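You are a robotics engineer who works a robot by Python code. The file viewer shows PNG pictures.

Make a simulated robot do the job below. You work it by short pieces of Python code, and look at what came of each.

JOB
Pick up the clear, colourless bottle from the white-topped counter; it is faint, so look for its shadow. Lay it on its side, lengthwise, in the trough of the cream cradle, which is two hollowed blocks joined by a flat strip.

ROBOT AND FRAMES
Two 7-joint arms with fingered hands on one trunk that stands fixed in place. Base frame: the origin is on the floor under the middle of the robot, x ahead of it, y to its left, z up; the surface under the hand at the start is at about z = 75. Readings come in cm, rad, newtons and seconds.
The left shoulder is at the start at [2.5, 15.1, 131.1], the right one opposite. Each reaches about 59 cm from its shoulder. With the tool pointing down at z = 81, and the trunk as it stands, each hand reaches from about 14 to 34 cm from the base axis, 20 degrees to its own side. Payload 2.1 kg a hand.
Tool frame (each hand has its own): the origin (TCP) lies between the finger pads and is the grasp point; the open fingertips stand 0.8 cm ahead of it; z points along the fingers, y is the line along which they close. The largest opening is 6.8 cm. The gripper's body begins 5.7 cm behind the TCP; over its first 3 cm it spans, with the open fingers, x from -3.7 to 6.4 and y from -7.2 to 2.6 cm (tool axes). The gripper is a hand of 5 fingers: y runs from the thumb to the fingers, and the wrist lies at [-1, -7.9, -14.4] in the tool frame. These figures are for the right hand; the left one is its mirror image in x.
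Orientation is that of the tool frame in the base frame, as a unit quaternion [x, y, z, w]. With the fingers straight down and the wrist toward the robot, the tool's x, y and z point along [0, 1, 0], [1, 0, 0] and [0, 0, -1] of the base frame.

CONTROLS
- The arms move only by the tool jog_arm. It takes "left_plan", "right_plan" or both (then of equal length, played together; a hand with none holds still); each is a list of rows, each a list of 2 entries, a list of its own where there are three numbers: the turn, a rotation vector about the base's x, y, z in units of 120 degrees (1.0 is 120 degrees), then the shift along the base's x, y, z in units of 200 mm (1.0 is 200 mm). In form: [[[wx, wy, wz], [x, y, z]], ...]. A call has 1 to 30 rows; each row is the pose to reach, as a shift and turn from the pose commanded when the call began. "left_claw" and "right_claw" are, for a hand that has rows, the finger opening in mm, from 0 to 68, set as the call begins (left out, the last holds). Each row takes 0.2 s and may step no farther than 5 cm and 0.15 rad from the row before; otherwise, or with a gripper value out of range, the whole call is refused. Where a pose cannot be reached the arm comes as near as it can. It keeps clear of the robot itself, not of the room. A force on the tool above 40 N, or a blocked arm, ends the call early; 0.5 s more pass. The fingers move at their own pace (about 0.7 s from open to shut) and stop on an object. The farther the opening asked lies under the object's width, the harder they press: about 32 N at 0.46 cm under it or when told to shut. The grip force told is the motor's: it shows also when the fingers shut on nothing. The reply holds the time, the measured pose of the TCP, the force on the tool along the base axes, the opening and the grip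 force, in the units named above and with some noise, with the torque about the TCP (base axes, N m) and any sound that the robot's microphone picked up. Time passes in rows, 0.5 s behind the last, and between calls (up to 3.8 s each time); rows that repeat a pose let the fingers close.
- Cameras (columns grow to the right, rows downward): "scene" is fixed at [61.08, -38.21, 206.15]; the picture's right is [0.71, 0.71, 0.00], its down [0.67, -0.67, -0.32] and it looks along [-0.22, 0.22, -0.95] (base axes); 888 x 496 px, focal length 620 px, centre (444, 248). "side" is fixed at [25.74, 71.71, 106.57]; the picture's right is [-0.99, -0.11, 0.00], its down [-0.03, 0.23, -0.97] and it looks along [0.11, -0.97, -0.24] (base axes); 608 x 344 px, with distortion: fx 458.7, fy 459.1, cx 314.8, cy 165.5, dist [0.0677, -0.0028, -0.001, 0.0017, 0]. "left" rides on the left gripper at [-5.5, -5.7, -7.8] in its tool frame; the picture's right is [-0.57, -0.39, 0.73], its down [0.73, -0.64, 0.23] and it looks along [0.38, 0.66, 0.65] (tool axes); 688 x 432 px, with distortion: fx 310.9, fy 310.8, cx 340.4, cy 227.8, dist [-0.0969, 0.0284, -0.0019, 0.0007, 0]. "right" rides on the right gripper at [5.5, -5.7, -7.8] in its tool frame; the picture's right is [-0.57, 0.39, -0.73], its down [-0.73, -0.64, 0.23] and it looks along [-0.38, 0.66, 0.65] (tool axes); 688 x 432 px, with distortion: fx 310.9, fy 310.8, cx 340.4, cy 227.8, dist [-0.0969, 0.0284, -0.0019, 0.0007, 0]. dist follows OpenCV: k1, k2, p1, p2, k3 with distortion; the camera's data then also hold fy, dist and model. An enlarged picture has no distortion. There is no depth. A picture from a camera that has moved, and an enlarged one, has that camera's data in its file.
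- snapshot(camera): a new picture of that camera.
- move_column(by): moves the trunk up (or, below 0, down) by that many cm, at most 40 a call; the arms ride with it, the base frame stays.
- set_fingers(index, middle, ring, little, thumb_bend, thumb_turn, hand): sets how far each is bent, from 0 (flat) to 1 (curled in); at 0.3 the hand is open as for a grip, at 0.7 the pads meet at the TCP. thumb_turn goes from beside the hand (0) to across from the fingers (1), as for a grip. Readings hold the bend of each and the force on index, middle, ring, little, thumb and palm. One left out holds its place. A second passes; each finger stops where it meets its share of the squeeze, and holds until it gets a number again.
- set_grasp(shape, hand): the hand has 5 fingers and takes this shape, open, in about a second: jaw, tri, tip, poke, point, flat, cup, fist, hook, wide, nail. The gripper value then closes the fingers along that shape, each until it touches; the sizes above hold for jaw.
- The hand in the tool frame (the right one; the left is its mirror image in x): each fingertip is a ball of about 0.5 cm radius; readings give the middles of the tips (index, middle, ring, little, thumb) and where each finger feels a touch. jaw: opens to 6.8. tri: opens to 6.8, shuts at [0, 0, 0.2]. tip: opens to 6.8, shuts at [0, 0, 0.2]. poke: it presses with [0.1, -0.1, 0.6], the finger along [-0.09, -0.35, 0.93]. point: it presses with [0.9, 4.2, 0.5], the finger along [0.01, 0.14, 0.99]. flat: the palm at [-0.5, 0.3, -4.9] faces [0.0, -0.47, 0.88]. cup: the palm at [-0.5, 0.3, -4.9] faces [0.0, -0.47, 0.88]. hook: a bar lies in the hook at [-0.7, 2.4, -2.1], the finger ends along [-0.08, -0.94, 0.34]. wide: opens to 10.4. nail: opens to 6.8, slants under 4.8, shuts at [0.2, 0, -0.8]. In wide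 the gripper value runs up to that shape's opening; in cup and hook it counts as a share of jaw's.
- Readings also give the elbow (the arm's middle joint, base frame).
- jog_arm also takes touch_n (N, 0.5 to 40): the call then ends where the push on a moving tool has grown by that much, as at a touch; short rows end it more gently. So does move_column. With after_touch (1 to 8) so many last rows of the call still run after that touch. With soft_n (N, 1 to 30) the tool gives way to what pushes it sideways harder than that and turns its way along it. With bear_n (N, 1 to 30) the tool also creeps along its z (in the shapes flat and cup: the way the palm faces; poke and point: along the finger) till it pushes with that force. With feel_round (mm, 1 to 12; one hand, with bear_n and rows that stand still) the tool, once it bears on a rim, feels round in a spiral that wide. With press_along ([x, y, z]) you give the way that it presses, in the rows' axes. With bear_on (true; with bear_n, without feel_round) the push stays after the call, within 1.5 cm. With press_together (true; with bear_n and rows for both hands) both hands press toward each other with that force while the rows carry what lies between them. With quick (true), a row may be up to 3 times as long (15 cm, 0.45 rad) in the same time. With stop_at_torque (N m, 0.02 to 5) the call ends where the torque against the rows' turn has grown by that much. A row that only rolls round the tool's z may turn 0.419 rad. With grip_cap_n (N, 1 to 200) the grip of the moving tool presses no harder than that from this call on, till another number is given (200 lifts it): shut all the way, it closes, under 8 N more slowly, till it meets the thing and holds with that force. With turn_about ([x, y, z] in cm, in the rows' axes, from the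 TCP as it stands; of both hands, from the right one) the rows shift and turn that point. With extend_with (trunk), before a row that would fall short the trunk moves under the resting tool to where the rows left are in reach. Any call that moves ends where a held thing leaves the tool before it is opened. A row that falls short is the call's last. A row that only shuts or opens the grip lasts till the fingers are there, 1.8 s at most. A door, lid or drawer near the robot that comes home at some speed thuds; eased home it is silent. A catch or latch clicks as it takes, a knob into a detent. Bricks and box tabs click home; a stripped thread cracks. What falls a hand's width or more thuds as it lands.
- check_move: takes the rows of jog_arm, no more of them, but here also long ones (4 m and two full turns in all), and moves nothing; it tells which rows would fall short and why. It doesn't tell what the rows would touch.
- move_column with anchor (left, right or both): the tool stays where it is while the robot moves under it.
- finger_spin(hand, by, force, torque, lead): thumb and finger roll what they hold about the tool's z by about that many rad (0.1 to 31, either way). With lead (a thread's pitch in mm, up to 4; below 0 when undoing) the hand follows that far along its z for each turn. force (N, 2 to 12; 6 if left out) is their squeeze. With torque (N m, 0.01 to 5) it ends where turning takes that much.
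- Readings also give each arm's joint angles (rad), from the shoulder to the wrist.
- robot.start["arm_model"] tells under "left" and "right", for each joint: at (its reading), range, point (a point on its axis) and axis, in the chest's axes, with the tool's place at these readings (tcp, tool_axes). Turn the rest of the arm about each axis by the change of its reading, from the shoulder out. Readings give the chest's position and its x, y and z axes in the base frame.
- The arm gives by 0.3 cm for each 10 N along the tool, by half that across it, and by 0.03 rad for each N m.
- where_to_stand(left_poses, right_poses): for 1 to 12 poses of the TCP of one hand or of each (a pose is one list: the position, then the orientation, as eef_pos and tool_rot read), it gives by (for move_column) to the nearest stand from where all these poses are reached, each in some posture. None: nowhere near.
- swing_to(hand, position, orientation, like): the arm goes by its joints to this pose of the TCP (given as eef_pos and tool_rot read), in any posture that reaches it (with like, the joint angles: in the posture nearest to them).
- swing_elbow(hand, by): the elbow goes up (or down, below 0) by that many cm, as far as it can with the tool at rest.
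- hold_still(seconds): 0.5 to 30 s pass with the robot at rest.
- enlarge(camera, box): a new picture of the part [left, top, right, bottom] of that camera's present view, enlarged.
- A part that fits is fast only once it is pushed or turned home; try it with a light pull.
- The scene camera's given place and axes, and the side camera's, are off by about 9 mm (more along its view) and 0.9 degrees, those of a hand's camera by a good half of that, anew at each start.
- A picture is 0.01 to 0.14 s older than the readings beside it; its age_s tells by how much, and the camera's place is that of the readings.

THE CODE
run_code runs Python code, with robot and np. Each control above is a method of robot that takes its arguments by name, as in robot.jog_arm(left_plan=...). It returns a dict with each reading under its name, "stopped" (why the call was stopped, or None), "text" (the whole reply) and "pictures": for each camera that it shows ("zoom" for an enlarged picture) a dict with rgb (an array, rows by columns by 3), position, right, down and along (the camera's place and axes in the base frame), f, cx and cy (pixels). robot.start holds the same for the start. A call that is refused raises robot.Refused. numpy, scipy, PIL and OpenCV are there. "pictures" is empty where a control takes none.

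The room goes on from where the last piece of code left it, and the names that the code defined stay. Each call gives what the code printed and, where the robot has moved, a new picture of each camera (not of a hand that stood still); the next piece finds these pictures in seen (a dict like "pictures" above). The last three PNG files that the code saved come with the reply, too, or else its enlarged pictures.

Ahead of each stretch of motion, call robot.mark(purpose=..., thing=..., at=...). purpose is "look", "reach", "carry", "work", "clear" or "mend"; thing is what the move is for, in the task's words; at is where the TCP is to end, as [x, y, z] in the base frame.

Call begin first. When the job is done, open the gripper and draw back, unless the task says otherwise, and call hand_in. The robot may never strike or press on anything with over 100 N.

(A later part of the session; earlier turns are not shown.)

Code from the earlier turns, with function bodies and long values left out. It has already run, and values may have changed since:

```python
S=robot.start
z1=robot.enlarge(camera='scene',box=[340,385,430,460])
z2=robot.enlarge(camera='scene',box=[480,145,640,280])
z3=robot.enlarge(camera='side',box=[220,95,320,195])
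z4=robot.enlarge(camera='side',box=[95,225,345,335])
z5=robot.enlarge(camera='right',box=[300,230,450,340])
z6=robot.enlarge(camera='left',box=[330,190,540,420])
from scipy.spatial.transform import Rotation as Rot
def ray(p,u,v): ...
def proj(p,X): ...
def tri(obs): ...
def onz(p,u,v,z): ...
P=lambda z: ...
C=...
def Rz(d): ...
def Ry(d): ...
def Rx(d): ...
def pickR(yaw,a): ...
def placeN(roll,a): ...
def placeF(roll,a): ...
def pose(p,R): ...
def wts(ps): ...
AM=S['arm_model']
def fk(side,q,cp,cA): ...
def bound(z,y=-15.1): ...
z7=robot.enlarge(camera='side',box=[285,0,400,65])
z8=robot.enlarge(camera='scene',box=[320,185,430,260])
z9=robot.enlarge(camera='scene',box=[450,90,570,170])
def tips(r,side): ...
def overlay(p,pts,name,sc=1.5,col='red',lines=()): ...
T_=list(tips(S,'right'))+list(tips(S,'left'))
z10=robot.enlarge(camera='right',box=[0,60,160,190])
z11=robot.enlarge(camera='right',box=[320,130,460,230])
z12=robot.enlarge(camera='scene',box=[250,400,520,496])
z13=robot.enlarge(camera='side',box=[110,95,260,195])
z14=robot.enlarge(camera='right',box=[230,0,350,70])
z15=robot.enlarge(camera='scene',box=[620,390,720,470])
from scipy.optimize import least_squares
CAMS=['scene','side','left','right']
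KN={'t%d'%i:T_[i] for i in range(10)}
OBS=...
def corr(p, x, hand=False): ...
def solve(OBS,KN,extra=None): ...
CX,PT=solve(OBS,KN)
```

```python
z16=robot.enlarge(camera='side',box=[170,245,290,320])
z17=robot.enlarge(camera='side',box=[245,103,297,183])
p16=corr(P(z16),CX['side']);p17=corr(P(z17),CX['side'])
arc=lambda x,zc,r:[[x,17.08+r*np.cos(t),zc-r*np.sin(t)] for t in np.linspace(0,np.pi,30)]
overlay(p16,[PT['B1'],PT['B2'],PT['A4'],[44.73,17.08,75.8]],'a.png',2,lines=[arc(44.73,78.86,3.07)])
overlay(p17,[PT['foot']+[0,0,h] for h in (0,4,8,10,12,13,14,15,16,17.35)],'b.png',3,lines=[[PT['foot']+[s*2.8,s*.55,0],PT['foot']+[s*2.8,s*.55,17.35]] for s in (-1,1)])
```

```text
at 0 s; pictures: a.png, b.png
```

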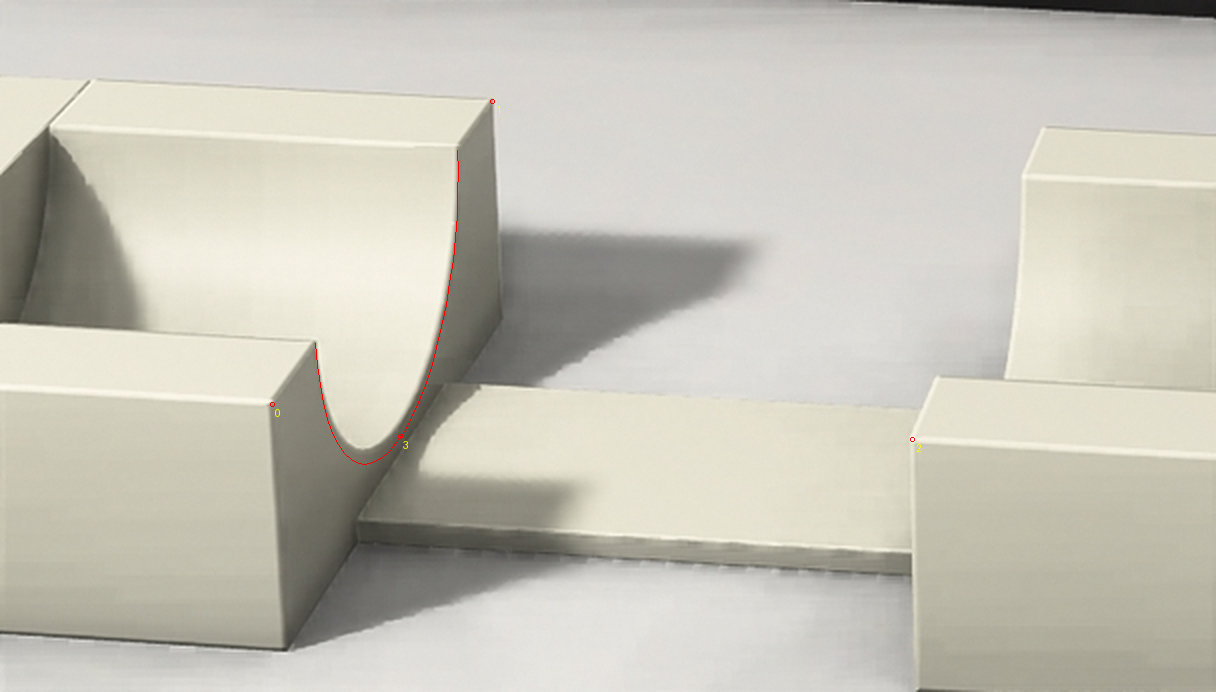

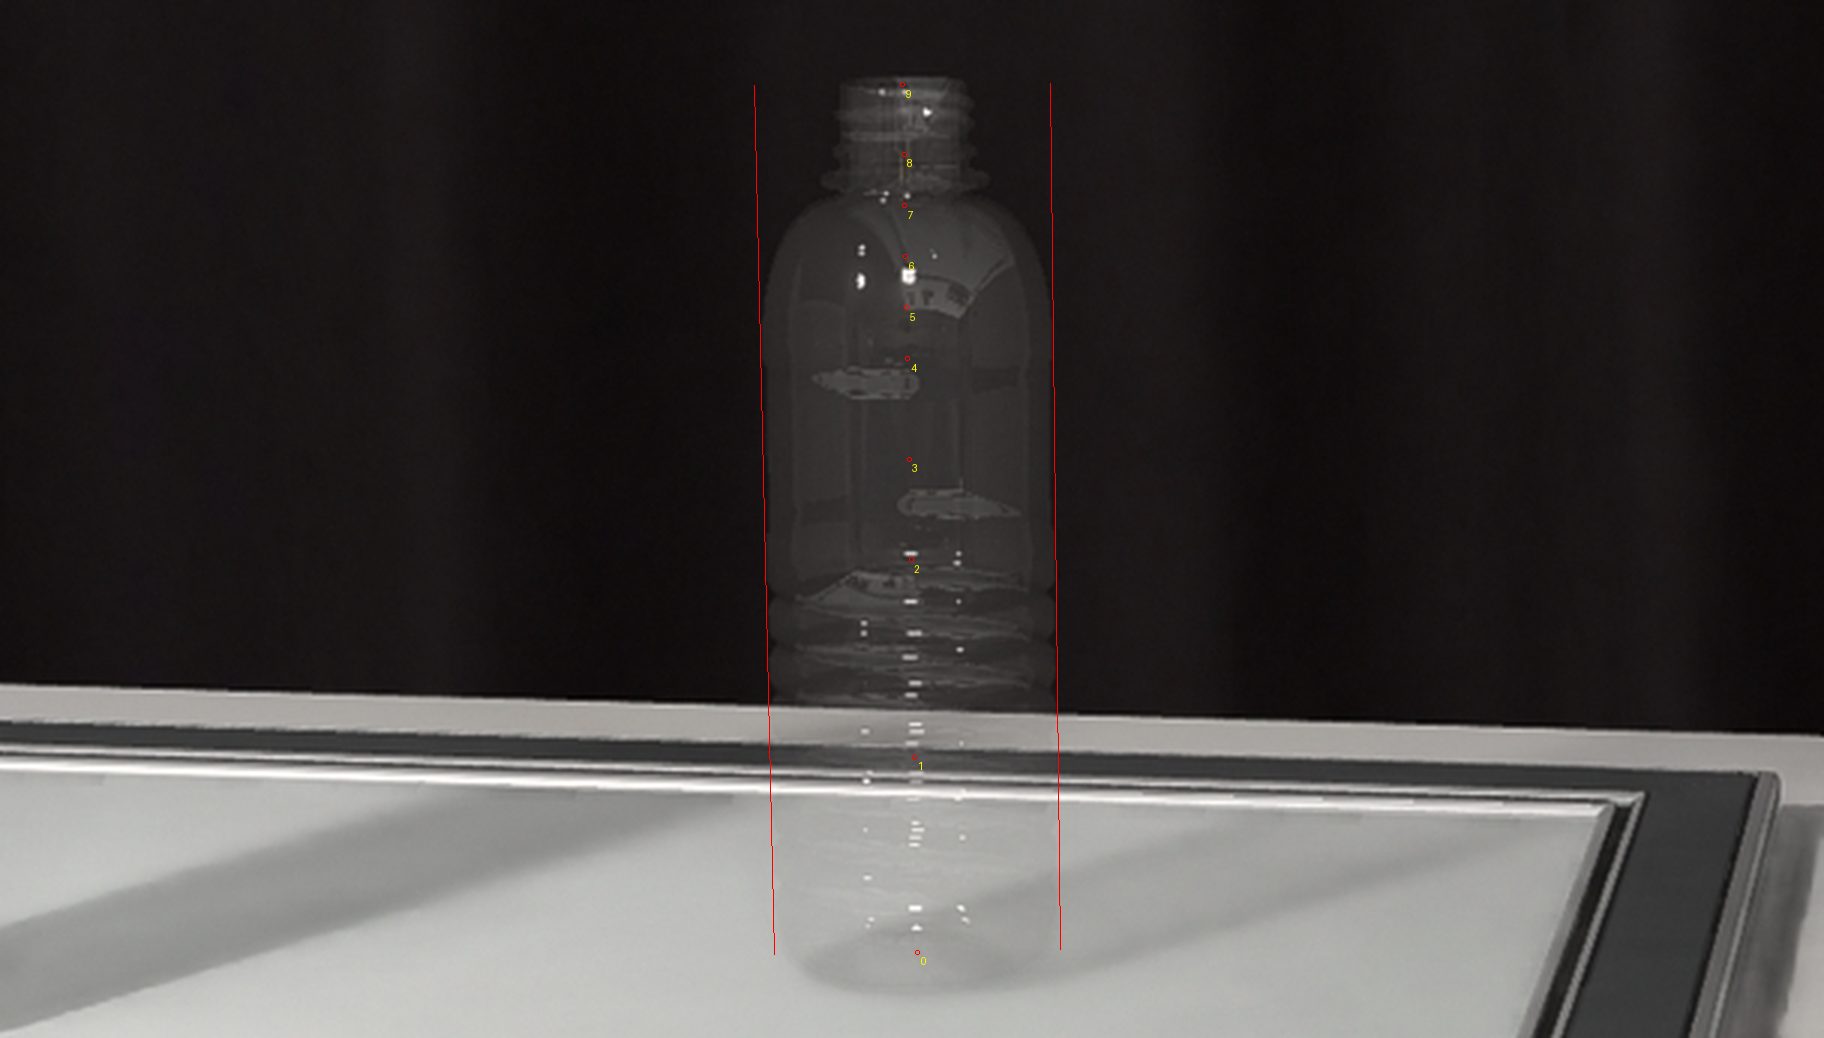

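```python
ps=corr(S['pictures']['scene'],CX['scene'])
print('counter corners',onz(ps,555,119,75.2),onz(ps,218,440,75.2))
for z in (50,65,75): print('dark table corner',z,onz(ps,565,100,z))
def cur(r,side): return np.array(r[side+'_eef_pos'],float),Rot.from_quat(r[side+'_tool_rot']).as_matrix()
CMD={'right':cur(S,'right'),'left':cur(S,'left')}
def ease(n,ramp=0.25):
    t=(np.arange(n)+0.5)/n; v=np.minimum(1,np.minimum(t,1-t)/ramp); s=np.cumsum(v); return s/s[-1]
def rows(side,poses):
    p0,R0=CMD[side];out=[];pp,Rp=p0,R0;ms=mr=0
    for p,R in poses:
        ms=max(ms,np.linalg.norm(p-pp));mr=max(mr,Rot.from_matrix(R@Rp.T).magnitude());pp,Rp=p,R
        out.append([(Rot.from_matrix(R@R0.T).as_rotvec()/np.radians(120)).tolist(),((p-p0)/20).tolist()])
    print(side,len(out),'rows, max step',round(ms,2),round(mr,3))
    return out
def line(a,b,ss):
    w=Rot.from_matrix(b[1]@a[1].T).as_rotvec()
    return [(a[0]+s*(np.array(b[0])-a[0]),Rot.from_rotvec(s*w).as_matrix()@a[1]) for s in ss]
A_=15; BY=-36
Rg=pickR(0,A_); BOT=np.array([47.74,-42.17,76.2]); HG=9.9
pg=BOT+[0,0,HG]+0.3*Rg[:,2]
pre=pg-9*Rg[:,2]
print(pg,pre)
ss=ease(17,0.2)
pr=line(CMD['right'],(pre+[0,0,-BY],Rg),ss)
pl=line(CMD['left'],(np.array([13,26,94.]),CMD['left'][1]),ss)
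rr,rl=rows('right',pr),rows('left',pl)
c=robot.check_move(right_plan=rr,left_plan=rl);print({k:v for k,v in c.items() if k!='pictures'})
for roll in (0,5,10,15): print(roll,wts([pose(pg,Rg),pose(pre,Rg),pose([40,17.08,78.6],placeN(roll,A_)),pose([40,17.08,86],placeN(roll,A_))]))
```

```text
counter corners [25.42 35.38 75.2 ] [ 25.21 -68.81  75.2 ]
dark table corner 50 [16.53 56.2  50.  ]
dark table corner 65 [20.8  47.19 65.  ]
dark table corner 75 [23.64 41.19 75.  ]
[ 48.03 -42.17  86.02] [ 39.34 -42.17  88.35]
right 17 rows, max step 2.26 0.143
left 17 rows, max step 2.14 0
{'stopped': None, 'text': 'every row is in reach\nleft fingertips at the last pose, as now bent (base frame): [[16.7, 25.8, 93.8], [16.8, 26.9, 93.7], [16.8, 28.0, 94.0], [16.6, 29.0, 95.3], [9.0, 26.2, 93.9]]\nright fingertips at the last pose, as now bent (base frame): [[39.5, -45.8, 124.7], [39.3, -45.9, 123.6], [38.8, -45.9, 122.7], [37.3, -45.7, 122.0], [39.3, -38.1, 124.4]]', 'every row is in reach': '', 'left fingertips at the last pose, as now bent (base frame)': [[16.7, 25.8, 93.8], [16.8, 26.9, 93.7], [16.8, 28.0, 94.0], [16.6, 29.0, 95.3], [9.0, 26.2, 93.9]], 'right fingertips at the last pose, as now bent (base frame)': [[39.5, -45.8, 124.7], [39.3, -45.9, 123.6], [38.8, -45.9, 122.7], [37.3, -45.7, 122.0], [39.3, -38.1, 124.4]]}
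0 None
5 -40.0
10 -40.0
15 -40.0
at 0 s; pictures: scene, side
```

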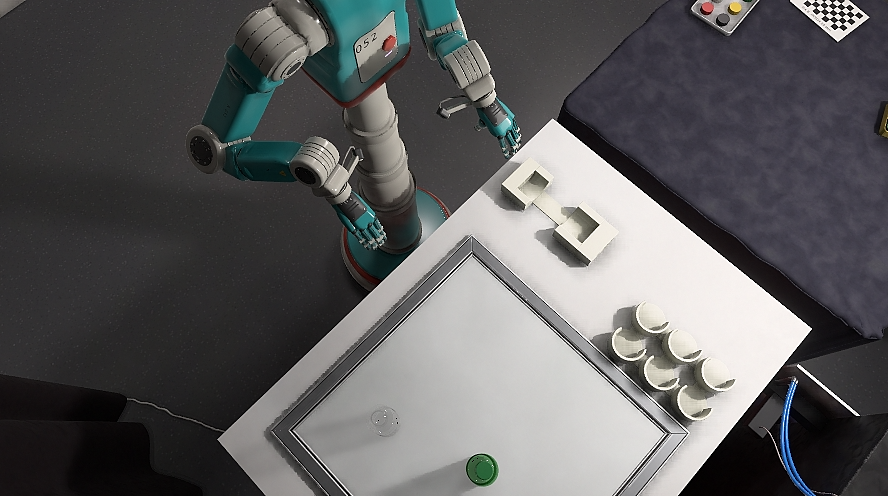

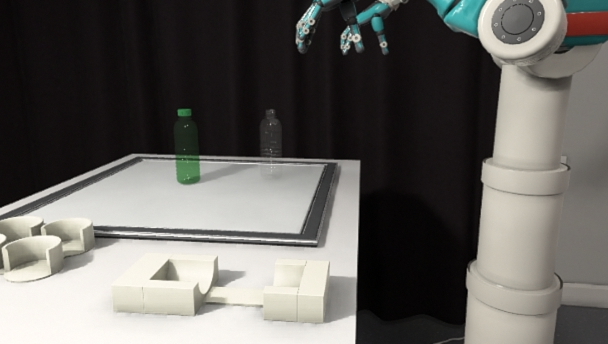

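```python
def show(r,side='right'):
    print('stopped',r['stopped'],'t',r.get('t'))
    for k in r:
        if k.startswith(side) or k.startswith('chest') or k.startswith('trunk') or 'sound' in k: print(' ',k,r[k])
robot.mark(purpose='reach',thing='clear bottle',at=[float(x) for x in pre+[0,0,-BY]])
r=robot.jog_arm(right_plan=rr,left_plan=rl,right_claw=68)
CMD['right']=pr[-1];CMD['left']=pl[-1]
print(r['text'])
```

```text
t: 4.6
left_eef_pos: [12.97, 26.1, 94.1]
left_tool_rot: [0.707, 0.707, 0.0, -0.001]
left_force: [-0.6, 0.6, -0.8]
left_moment: [0.01, 0.01, -0.03]
left_grip_width: 6.78
left_gripper_force: 0.1
left_shape: jaw
left_bend: [0.3, 0.3, 0.3, 0.3, 0.3, 0.97]
left_finger forces: [0.0, 0.0, 0.0, 0.0, 0.0, 0.1]
left_fingertips: [[-0.49, 3.78, 0.23], [0.76, 3.94, 0.26], [1.82, 3.94, -0.05], [2.81, 3.7, -1.31], [0.07, -3.94, 0.12]]
left_joint angles: [-1.042, 0.651, 0.199, 2.07, 0.29, -0.405, 0.4]
left_elbow: [-11.19, 28.58, 120.58]
right_eef_pos: [39.19, -42.02, 124.27]
right_tool_rot: [0.794, -0.004, 0.608, -0.001]
right_force: [-0.1, 0.5, 0.6]
right_moment: [-0.05, -0.03, -0.02]
right_grip_width: 6.75
right_gripper_force: 0.1
right_shape: jaw
right_bend: [0.3, 0.3, 0.3, 0.3, 0.3, 0.97]
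right_finger forces: [0.1, 0.1, 0.0, 0.0, 0.1, 0.0]
right_fingertips: [[0.4, 3.77, 0.16], [-0.67, 3.89, 0.28], [-1.82, 3.92, 0.04], [-2.74, 3.72, -1.32], [-0.01, -3.84, 0.14]]
right_joint angles: [0.52, 0.293, 0.667, 1.833, 0.033, -1.042, 1.295]
right_elbow: [14.03, -22.67, 114.49]
left joints allow a turn about the tool's z of: [0.873, -0.873]
right joints allow a turn about the tool's z of: [2.967, -6.109]
trunk travel left (down, up): [-55.0, 35.3]
chest position: [0.76, -0.05, 131.17]
chest axes: [[0.9997, 0.0, -0.0236], [0.0, 1.0, 0.0001], [0.0236, -0.0001, 0.9997]]
at 5 s; pictures: scene, right, left, side
```

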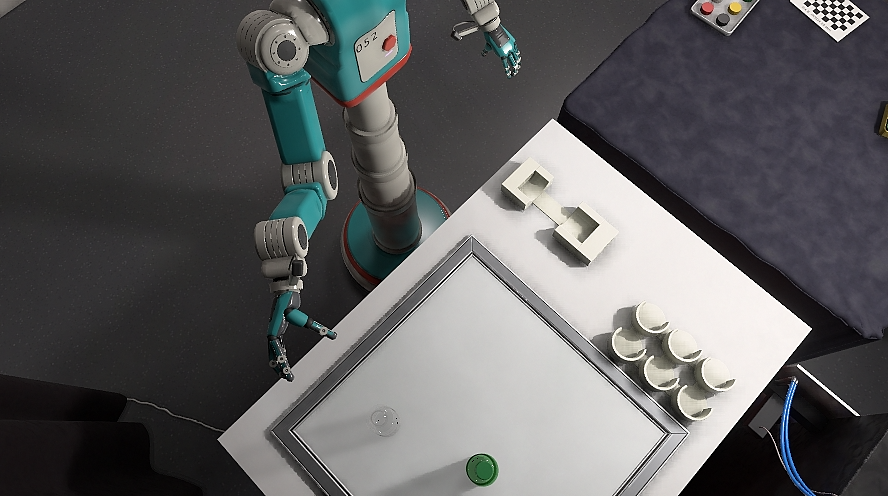

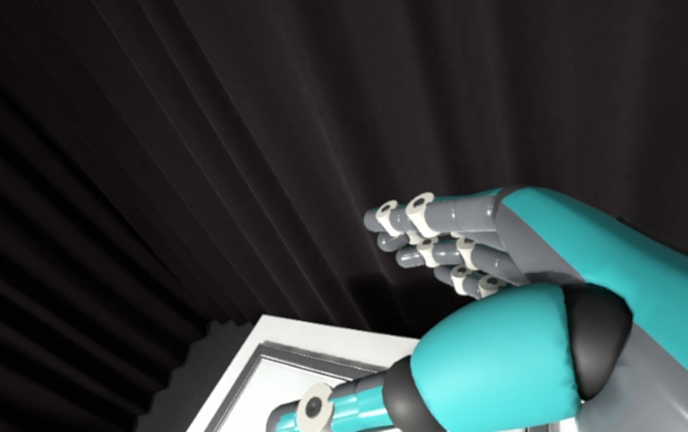

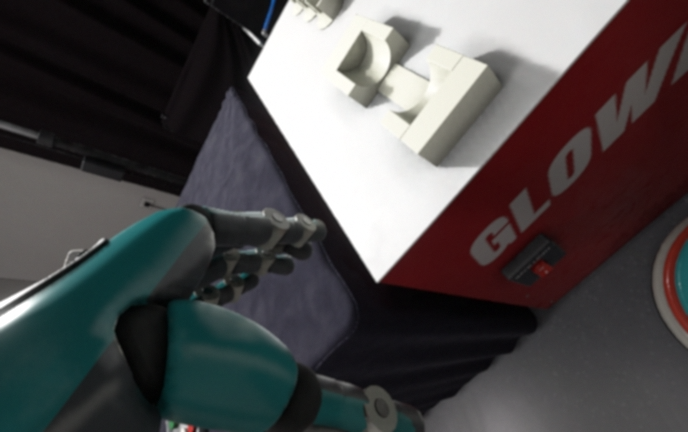

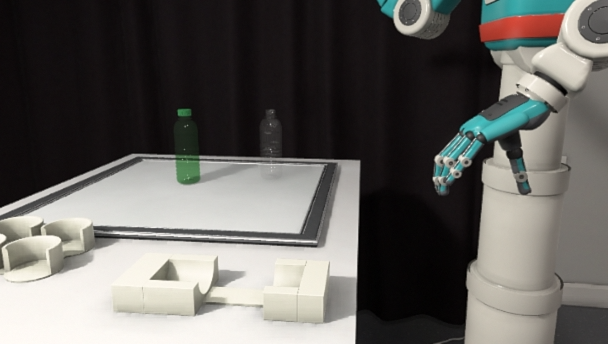

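```python
r1=r
z18=robot.enlarge(camera='scene',box=[250,300,360,392])
z19=robot.enlarge(camera='side',box=[420,130,545,205])
z20=robot.enlarge(camera='left',box=[310,0,520,180])
T1_=list(tips(r1,'right'))+list(tips(r1,'left'))
overlay(corr(P(z18),CX['scene']),T1_[:5],'a.png',1.5);overlay(corr(P(z19),CX['side']),T1_[5:],'b.png',2);overlay(corr(P(z20),CX['left']),[PT[k] for k in C],'c.png',2)
robot.mark(purpose='reach',thing='clear bottle',at=[float(x) for x in pre])
r=robot.move_column(by=BY)
print(r['text'])
```

```text
t: 9.6
left_eef_pos: [13.01, 26.11, 58.03]
left_tool_rot: [0.707, 0.707, 0.0, -0.001]
left_force: [-0.3, -0.2, 0.3]
left_moment: [-0.02, 0.0, -0.02]
left_grip_width: 6.78
left_gripper_force: 0.1
left_shape: jaw
left_bend: [0.3, 0.3, 0.3, 0.3, 0.3, 0.97]
left_finger forces: [0.0, 0.0, 0.1, 0.0, 0.0, 0.0]
left_fingertips: [[-0.49, 3.78, 0.23], [0.76, 3.94, 0.26], [1.82, 3.94, -0.05], [2.81, 3.7, -1.31], [0.07, -3.94, 0.12]]
left_joint angles: [-1.033, 0.571, 0.258, 2.094, 0.339, -0.3, 0.29]
left_elbow: [-10.05, 27.12, 86.23]
right_eef_pos: [39.24, -42.1, 88.42]
right_tool_rot: [0.795, -0.001, 0.607, 0.002]
right_force: [0.2, -0.2, -0.1]
right_moment: [0.01, 0.0, 0.03]
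right_grip_width: 6.75
right_gripper_force: 0.0
right_shape: jaw
right_bend: [0.3, 0.3, 0.3, 0.3, 0.3, 0.97]
right_finger forces: [0.1, 0.0, 0.1, 0.0, 0.1, 0.0]
right_fingertips: [[0.4, 3.77, 0.16], [-0.67, 3.89, 0.28], [-1.82, 3.92, 0.04], [-2.74, 3.72, -1.32], [-0.01, -3.84, 0.14]]
right_joint angles: [0.709, 0.18, 0.846, 1.997, 0.098, -1.164, 1.061]
right_elbow: [17.86, -21.12, 77.6]
trunk travel left (down, up): [-19.0, 71.3]
chest position: [4.21, -0.06, 95.15]
chest axes: [[0.9842, 0.0, -0.1769], [0.0, 1.0, 0.0], [0.1769, 0.0, 0.9842]]
at 10 s; pictures: scene, right, left, side, a.png, b.png, c.png
```

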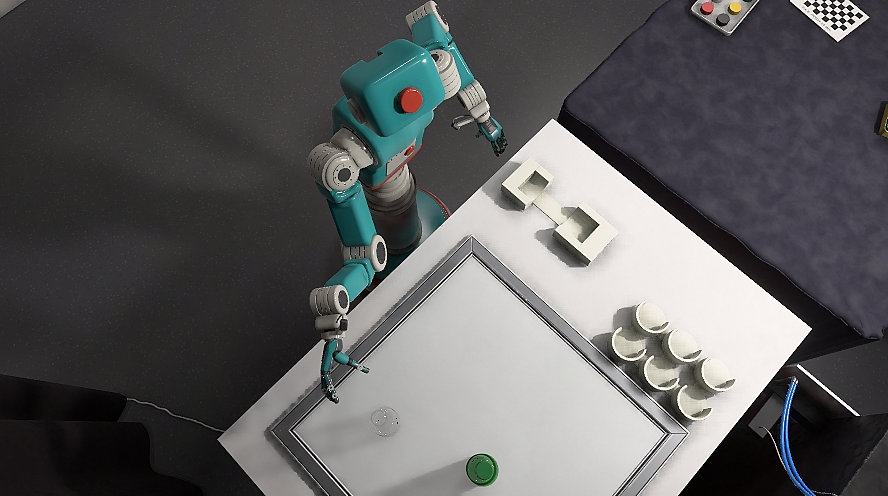

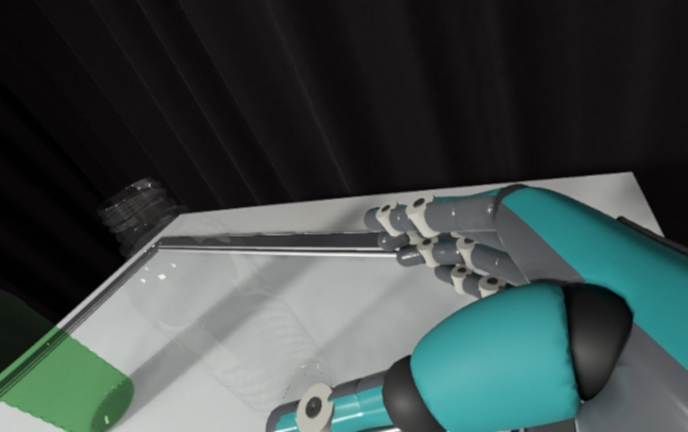

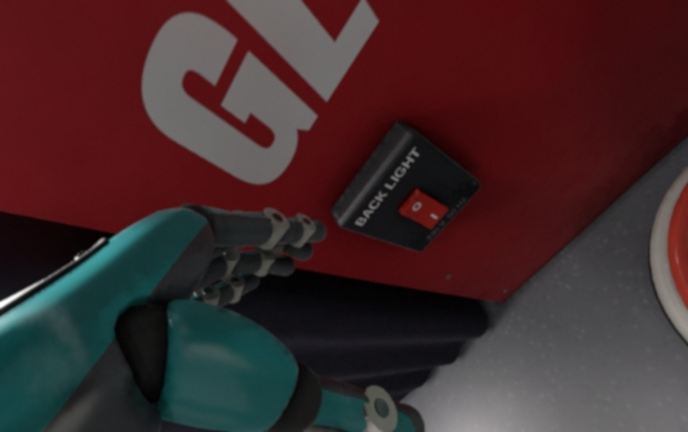

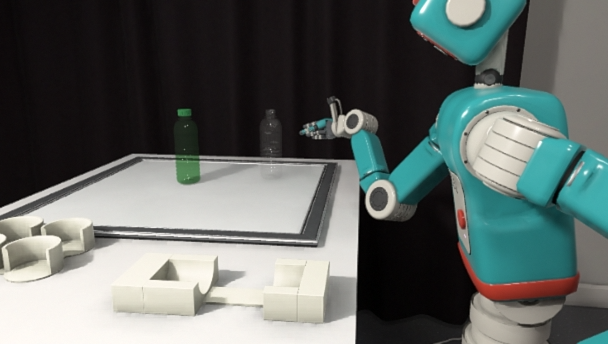

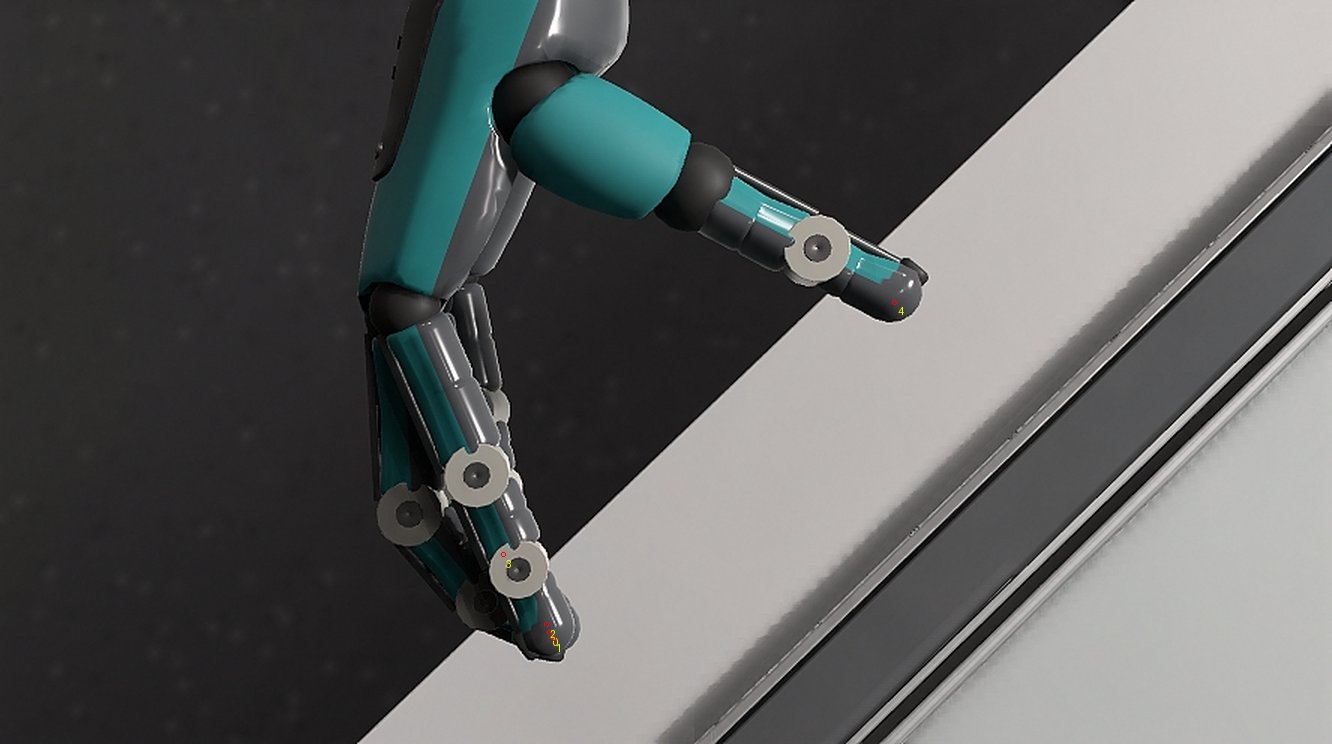

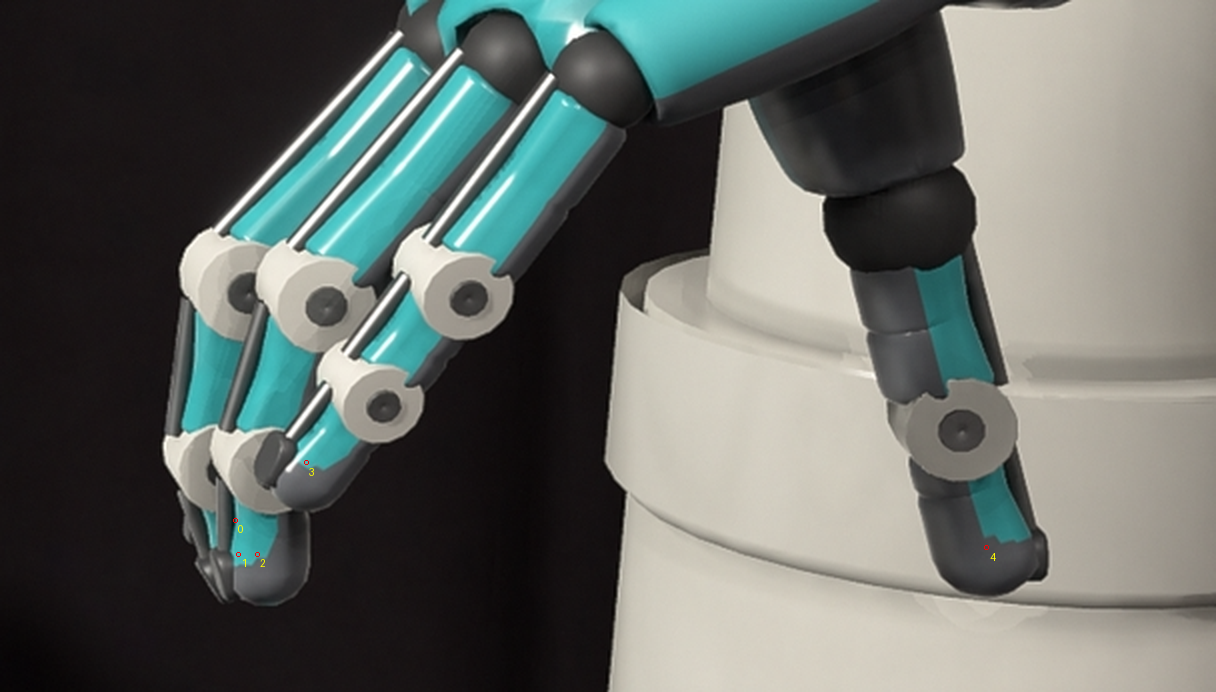

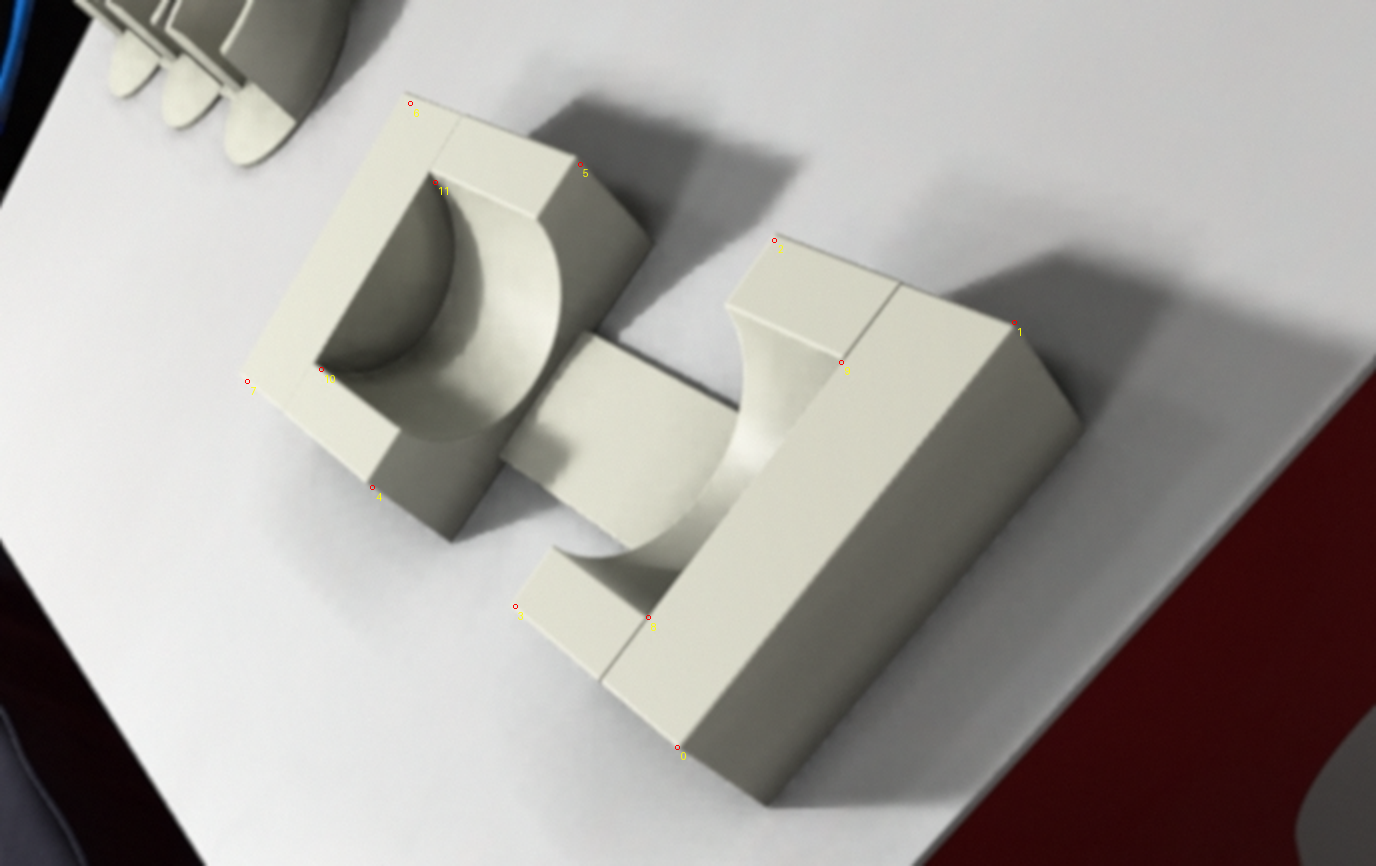

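```python
r2=r
z21=robot.enlarge(camera='scene',box=[305,345,425,450])
z22=robot.enlarge(camera='side',box=[245,95,365,190])
z23=robot.enlarge(camera='right',box=[60,150,440,430])
T2_=list(tips(r2,'right'))
circ=lambda c,rad:[np.array(c)+[rad*np.cos(t),rad*np.sin(t),0] for t in np.linspace(0,2*np.pi,40)]
B=PT['foot']
L_=[circ(B,2.12),circ(B+[0,0,17.35],1.25)]
overlay(corr(P(z21),CX['scene']),T2_,'a.png',1.7,lines=L_);overlay(corr(P(z22),CX['side']),T2_+[PT['mouth']],'b.png',2.4);overlay(corr(P(z23),CX['right']),T2_+[PT['mouth']],'c.png',2.2,lines=L_+[circ(B+[0,0,12.5],2.85)])
```

```text
at 10 s; pictures: a.png, b.png, c.png
```

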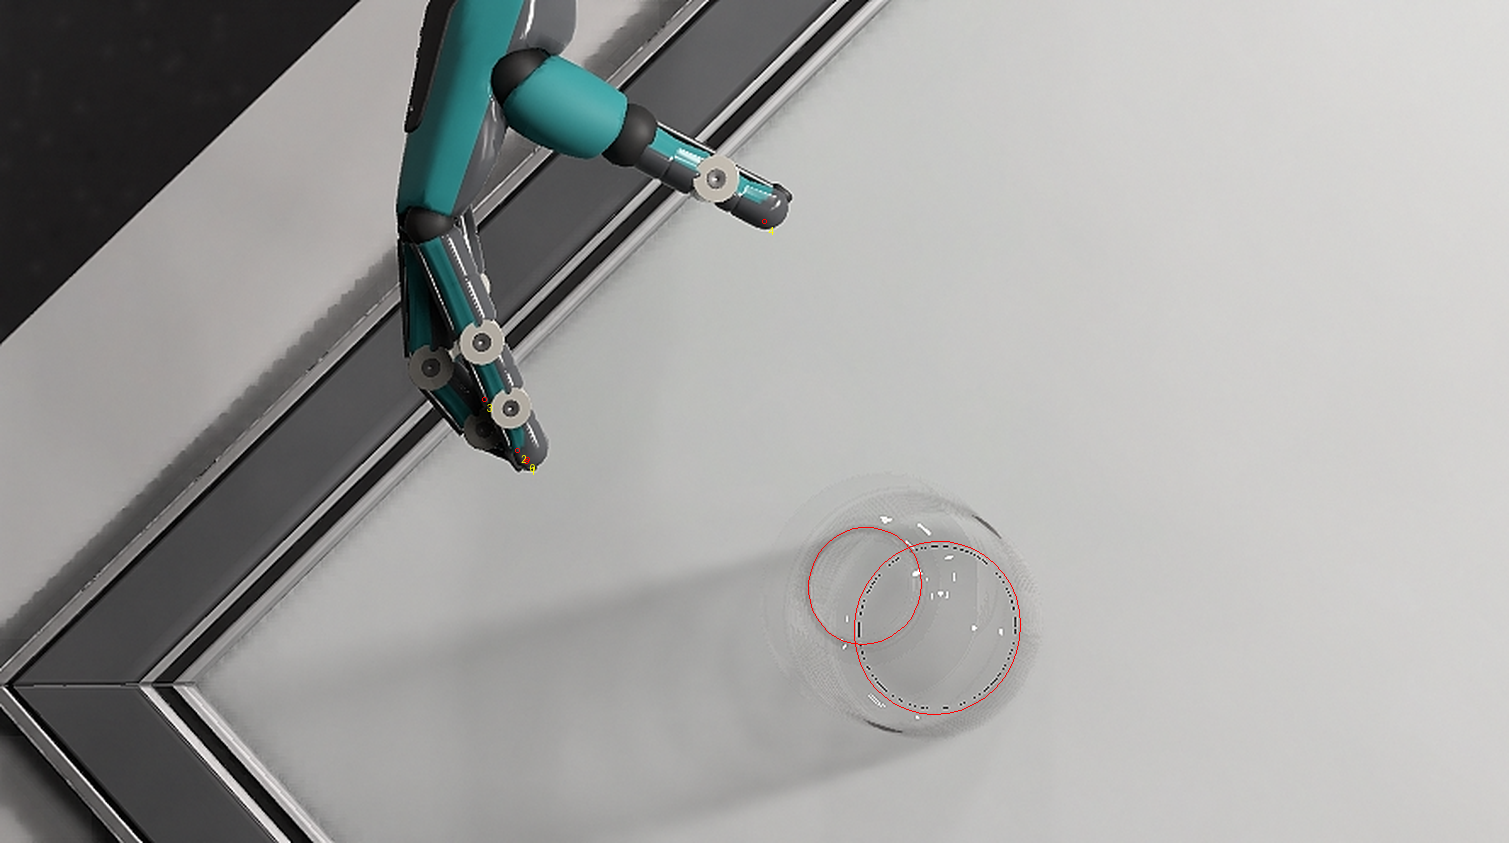

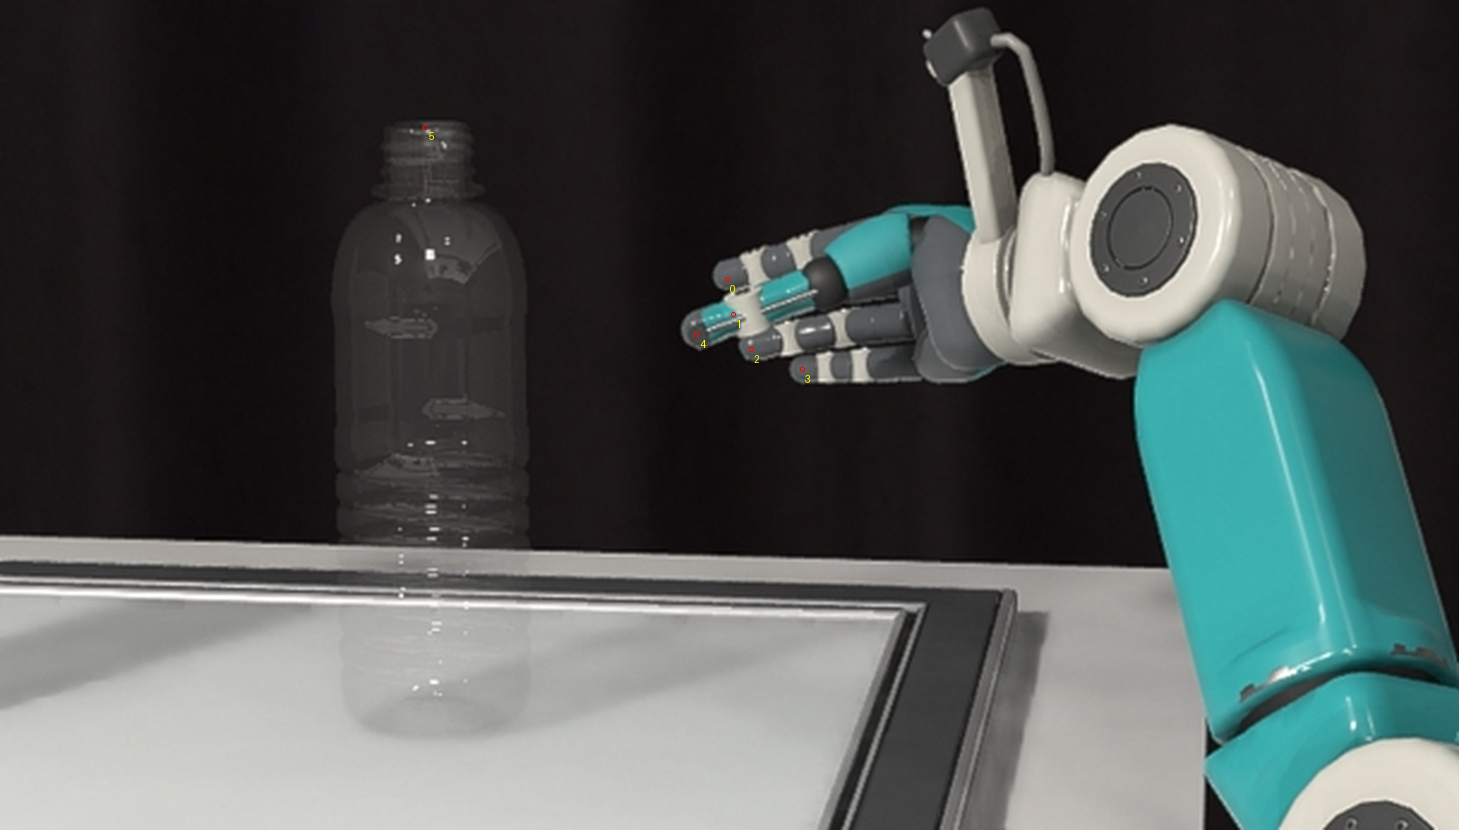

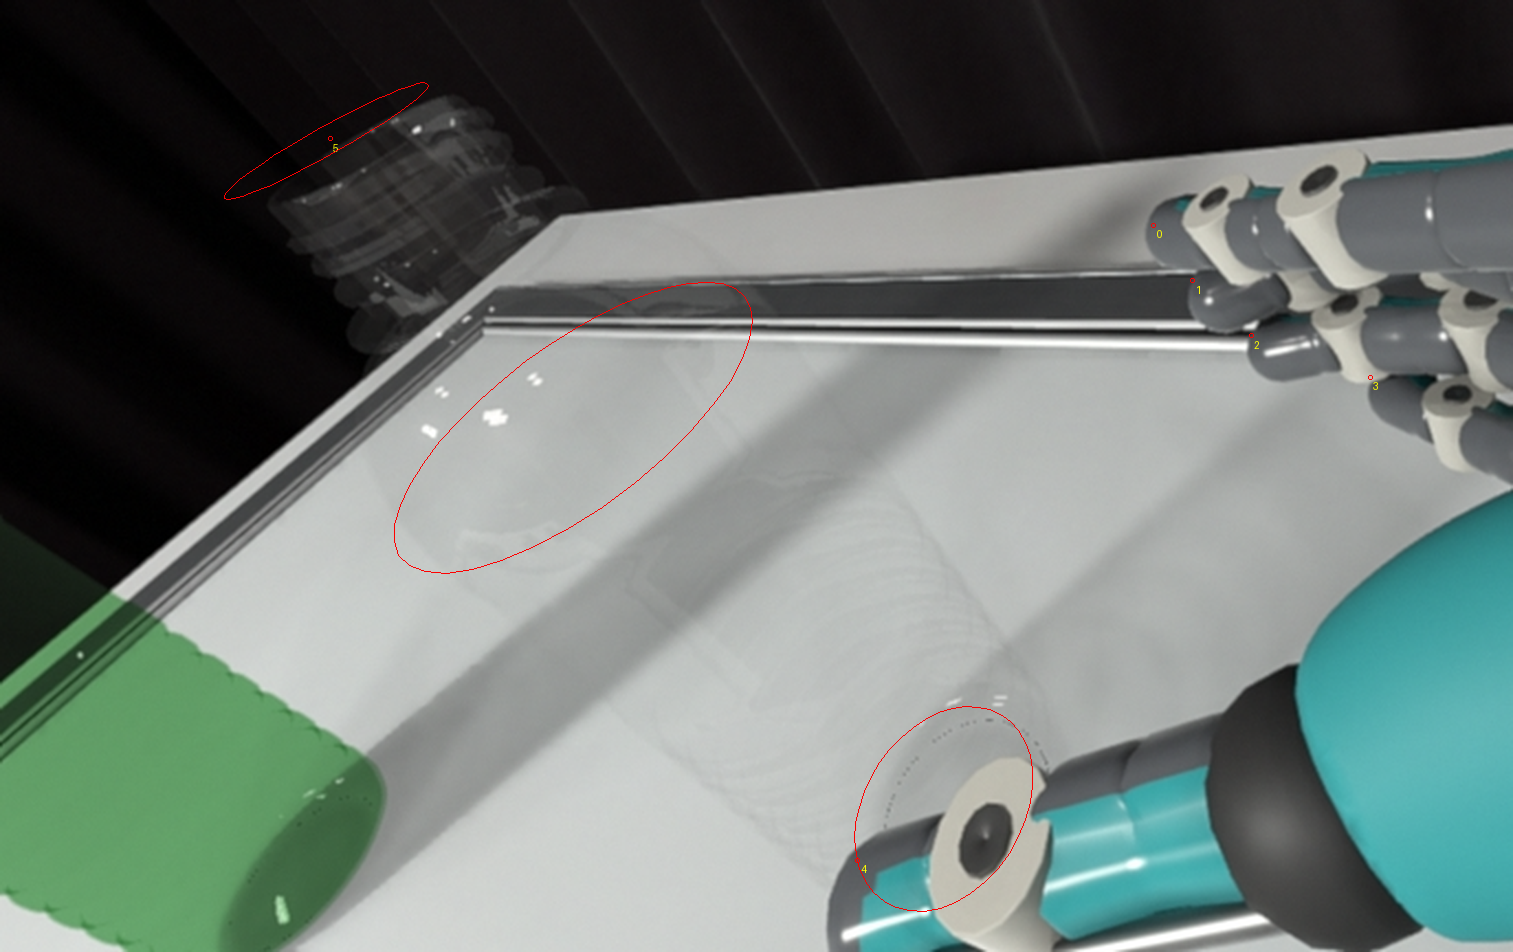

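```python
for i in range(10): KN['u%d'%i]=T1_[i]
for i in range(5): KN['v%d'%i]=T2_[i]
def add(cam,z,sc,d,s):
    for k,(u,v) in d.items(): OBS.append((cam,P(z),k,u/sc,v/sc,s))
OBS=[o for o in OBS if not(o[0]=='left' and o[2]=='T1')]
add('scene',z21,1.7,{'v4':(768,208),'v0':(527,450)},2.5)
add('scene',z18,1.5,{'u4':(893,293),'u0':(549,630)},4)
add('side',z19,2,{'u9':(985,547),'u8':(313,477),'u7':(270,566)},5)
add('side',z22,2.4,{'v4':(699,329),'v0':(729,275),'v2':(755,345),'v3':(805,369)},1.5)
add('right',z23,2.2,{'v0':(1183,233),'v1':(1224,298),'v2':(1281,349),'v3':(1398,402),'mouth':(364,152),'foot':(969,817)},3)
add('left',z20,2,dict(A1=(678,746),A2=(1016,325),A3=(777,233),A4=(512,603),B1=(366,482),B2=(577,156),B3=(405,92),B4=(240,372),Ail=(648,617),Air=(842,358),Bil=(315,363),Bir=(429,171),B1b=(451,542)),2)
CX,PT=solve(OBS,KN)
print(CX)
for k,v in PT.items():
    if k not in KN: print(k,v)
cp=np.array(r2['chest position']);cA=np.array(r2['chest axes'])
rng=np.array(AM['right']['range'])
def ik(q0,p,R,w_el=None):
    def f(q):
        pp,T,pts=fk('right',q,cp,cA)
        e=[*(pp-p),*(20*Rot.from_matrix(T@R.T).as_rotvec()),*(0.05*(q-q0))]
        return np.array(e)
    s=least_squares(f,np.clip(q0,rng[:,0]+1e-3,rng[:,1]-1e-3),bounds=(rng[:,0],rng[:,1]))
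    return s.x,np.linalg.norm(s.fun[:6])
def sim(q,poses):
    q=np.array(q,float)
    for p,R in poses:
        q,e=ik(q,p,R);_,_,pts=fk('right',q,cp,cA)
        ee=np.array([25.3,75.2]);d=min(np.linalg.norm(np.maximum([ee[0]-x[0],x[2]-ee[1]],0)) for x in np.linspace(pts[3],pts[5],20))
        print(p,q,'elbow',pts[3],'edge %.1f'%d,'err %.2f'%e)
    return q
q=sim(r2['right_joint angles'],line((pre,Rg),(pg,Rg),np.linspace(0,1,5)))
```

```text
rms 0.6093526881842565
 big scene gfoot [ 1.49 -2.41]
 big right gfoot [-0.27  3.45]
 big scene v4 [-0.8   2.32]
{'scene': array([ 0.24, -0.2 ,  0.63,  0.1 , -0.15, -1.52]), 'side': array([ 0.16,  0.37, -0.17,  0.9 , -0.24,  0.12]), 'left': array([ 0.03,  0.33,  0.29,  0.18, -0.63,  0.35]), 'right': array([-0.23, -0.28,  0.06, -0.53, -0.29,  0.93])}
A1 [28.84 21.8  78.86]
A1b [28.84 21.8  75.28]
A2 [28.86 12.2  78.86]
A3 [36.2  12.26 78.86]
A3b [36.2  12.26 75.28]
A4 [36.16 21.77 78.87]
A4b [36.16 21.77 75.27]
Ail [32.02 20.12 78.87]
Air [32.01 13.93 78.87]
B1 [44.79 21.82 78.87]
B1b [44.79 21.82 75.28]
B2 [44.8  12.24 78.87]
B3 [55.19 12.32 78.87]
B3b [55.19 12.32 75.28]
B4 [55.2  21.81 78.87]
B4b [55.2  21.81 75.27]
Bil [51.15 20.12 78.87]
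Bir [51.14 14.02 78.87]
T1 [31.65 -0.49 76.12]
T2 [ 31.6  -60.16  76.11]
T3 [93.13 -0.63 76.12]
foot [ 47.79 -42.22  76.03]
gcap [ 67.36 -35.46  93.8 ]
gfoot [ 67.38 -35.47  76.04]
mouth [ 47.82 -42.23  93.51]
[ 39.34 -42.17  88.35] [ 0.71  0.18  0.85  1.97  0.1  -1.14  1.06] elbow [ 18.13 -20.85  77.56] edge 7.5 err 0.00
[ 41.51 -42.17  87.77] [ 0.75  0.17  0.81  1.86  0.05 -1.06  1.07] elbow [ 18.95 -20.57  78.07] edge 6.9 err 0.00
[ 43.68 -42.17  87.19] [ 0.8   0.17  0.78  1.75  0.01 -0.97  1.08] elbow [ 19.8  -20.4   78.71] edge 6.5 err 0.00
[ 45.86 -42.17  86.6 ] [ 0.85  0.17  0.75  1.62 -0.04 -0.88  1.1 ] elbow [ 20.68 -20.33  79.48] edge 6.3 err 0.00
[ 48.03 -42.17  86.02] [ 0.91  0.17  0.74  1.48 -0.09 -0.78  1.12] elbow [ 21.59 -20.39  80.43] edge 6.4 err 0.00
at 10 s; pictures: none, as the robot has not moved
```

```python
BOT=np.array([47.8,-42.2,76.05]); HG=9.9; DZ=0.3
pg=BOT+[0,0,HG]+DZ*Rg[:,2]
Rp=placeN(10,A_)
# bottle in the tool frame
b_foot=Rg.T@(BOT-pg); b_ax=Rg.T@np.array([0,0,1.]); LB=17.45
mouth_goal=np.array([32.65,17.03,78.87])
pp_=mouth_goal-Rp@(b_foot+LB*b_ax); print('place TCP',pp_,'foot at',pp_+Rp@b_foot)
from scipy.interpolate import BSpline
def bez(Pts,s):
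    Pts=np.array(Pts,float)
    while len(Pts)>1: Pts=Pts[:-1]*(1-s)+Pts[1:]*s
    return Pts[0]
def carry(p0,R0,p1,R1,n=30):
    w=Rot.from_matrix(R1@R0.T).as_rotvec()
    ss=ease(n,0.15); sr=np.r_[0,0,ease(n-3,0.12),1]
    ctrl=[p0,p0+[0,0,14],[54,-25,96],[53,5,94],p1+[1,-1,5],p1]
    return [(bez(ctrl,s),Rot.from_rotvec(t*w).as_matrix()@R0) for s,t in zip(ss,sr)],w
cpz,w=carry(pg,Rg,pp_+[0,0,6],Rp);print(w,np.linalg.norm(w))
q2=sim(q,cpz[::2]+[cpz[-1],(pp_,Rp)])
CMD['right']=(pre,Rg)
allp=line((pre,Rg),(pg,Rg),[.5,1])+cpz[::2]+[cpz[-1],(pp_,Rp)]
c=robot.check_move(right_plan=rows('right',allp));print(c['text'])
```

```text
place TCP [40.28 17.08 78.58] foot at [50.1  17.03 78.87]
[-2.13 -0.19  2.13] 3.0182576636600706
[ 48.09 -42.2   86.17] [ 0.92  0.17  0.73  1.47 -0.1  -0.78  1.12] elbow [ 21.67 -20.43  80.53] edge 6.5 err 0.00
[ 48.17 -41.94  88.35] [ 0.96  0.19  0.71  1.5  -0.1  -0.85  1.11] elbow [ 22.22 -20.69  81.27] edge 6.8 err 0.00
[ 48.63 -40.24  91.61] [ 0.97  0.24  0.63  1.56  0.02 -0.9   1.01] elbow [ 22.19 -21.68  81.69] edge 7.2 err 0.00
[ 49.38 -36.63  93.86] [ 0.93  0.3   0.52  1.61  0.24 -0.9   0.86] elbow [ 21.47 -22.74  81.41] edge 7.3 err 0.00
[ 50.1  -31.51  94.99] [ 0.88  0.33  0.4   1.68  0.4  -0.89  0.72] elbow [ 20.9  -23.09  80.97] edge 7.3 err 0.00
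[ 50.57 -25.27  95.3 ] [ 0.86  0.34  0.25  1.75  0.51 -0.87  0.6 ] elbow [ 20.65 -22.91  80.6 ] edge 7.1 err 0.00
[ 50.63 -18.32  95.02] [ 0.86  0.33  0.09  1.79  0.58 -0.86  0.49] elbow [ 20.87 -22.3   80.51] edge 6.9 err 0.00
[ 50.16 -11.12  94.3 ] [ 0.9   0.3  -0.09  1.81  0.62 -0.87  0.38] elbow [ 21.61 -21.23  80.8 ] edge 6.7 err 0.00
[49.15 -4.08 93.28] [ 0.96  0.25 -0.28  1.79  0.64 -0.9   0.26] elbow [ 22.73 -19.69  81.51] edge 6.8 err 0.00
[47.64  2.39 92.02] [ 1.05  0.18 -0.45  1.73  0.68 -0.94  0.14] elbow [ 23.99 -17.74  82.65] edge 7.6 err 0.00
[45.75  7.93 90.57] [ 1.14  0.09 -0.59  1.63  0.75 -0.99  0.01] elbow [ 25.1  -15.51  84.14] edge 8.9 err 0.00
[43.71 12.28 88.97] [ 1.23 -0.01 -0.71  1.5   0.84 -1.05 -0.15] elbow [ 25.87 -13.15  85.83] edge 10.6 err 0.00
[41.83 15.26 87.21] [ 1.32 -0.11 -0.79  1.34  0.94 -1.12 -0.33] elbow [ 26.23 -10.82  87.57] edge 12.4 err 0.00
[40.62 16.73 85.55] [ 1.39 -0.2  -0.83  1.17  1.03 -1.19 -0.53] elbow [26.22 -8.83 89.13] edge 13.9 err 0.00
[40.3  17.06 84.69] [ 1.41 -0.23 -0.85  1.1   1.06 -1.22 -0.6 ] elbow [26.12 -8.14 89.55] edge 14.4 err 0.00
[40.28 17.08 84.58] [ 1.41 -0.23 -0.85  1.1   1.06 -1.21 -0.6 ] elbow [26.1  -8.14 89.48] edge 14.3 err 0.00
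[40.28 17.08 78.58] [ 1.25 -0.21 -0.92  1.09  1.01 -1.09 -0.68] elbow [25.12 -8.54 86.33] edge 11.1 err 0.00
right 19 rows, max step 7.26 0.254
every row is in reach
right fingertips at the last pose, as now bent (base frame): [[39.8, 21.0, 79.0], [40.9, 21.1, 79.2], [41.9, 21.0, 79.8], [42.5, 20.5, 81.2], [40.2, 13.4, 77.8]]
at 10 s; pictures: scene, side
```

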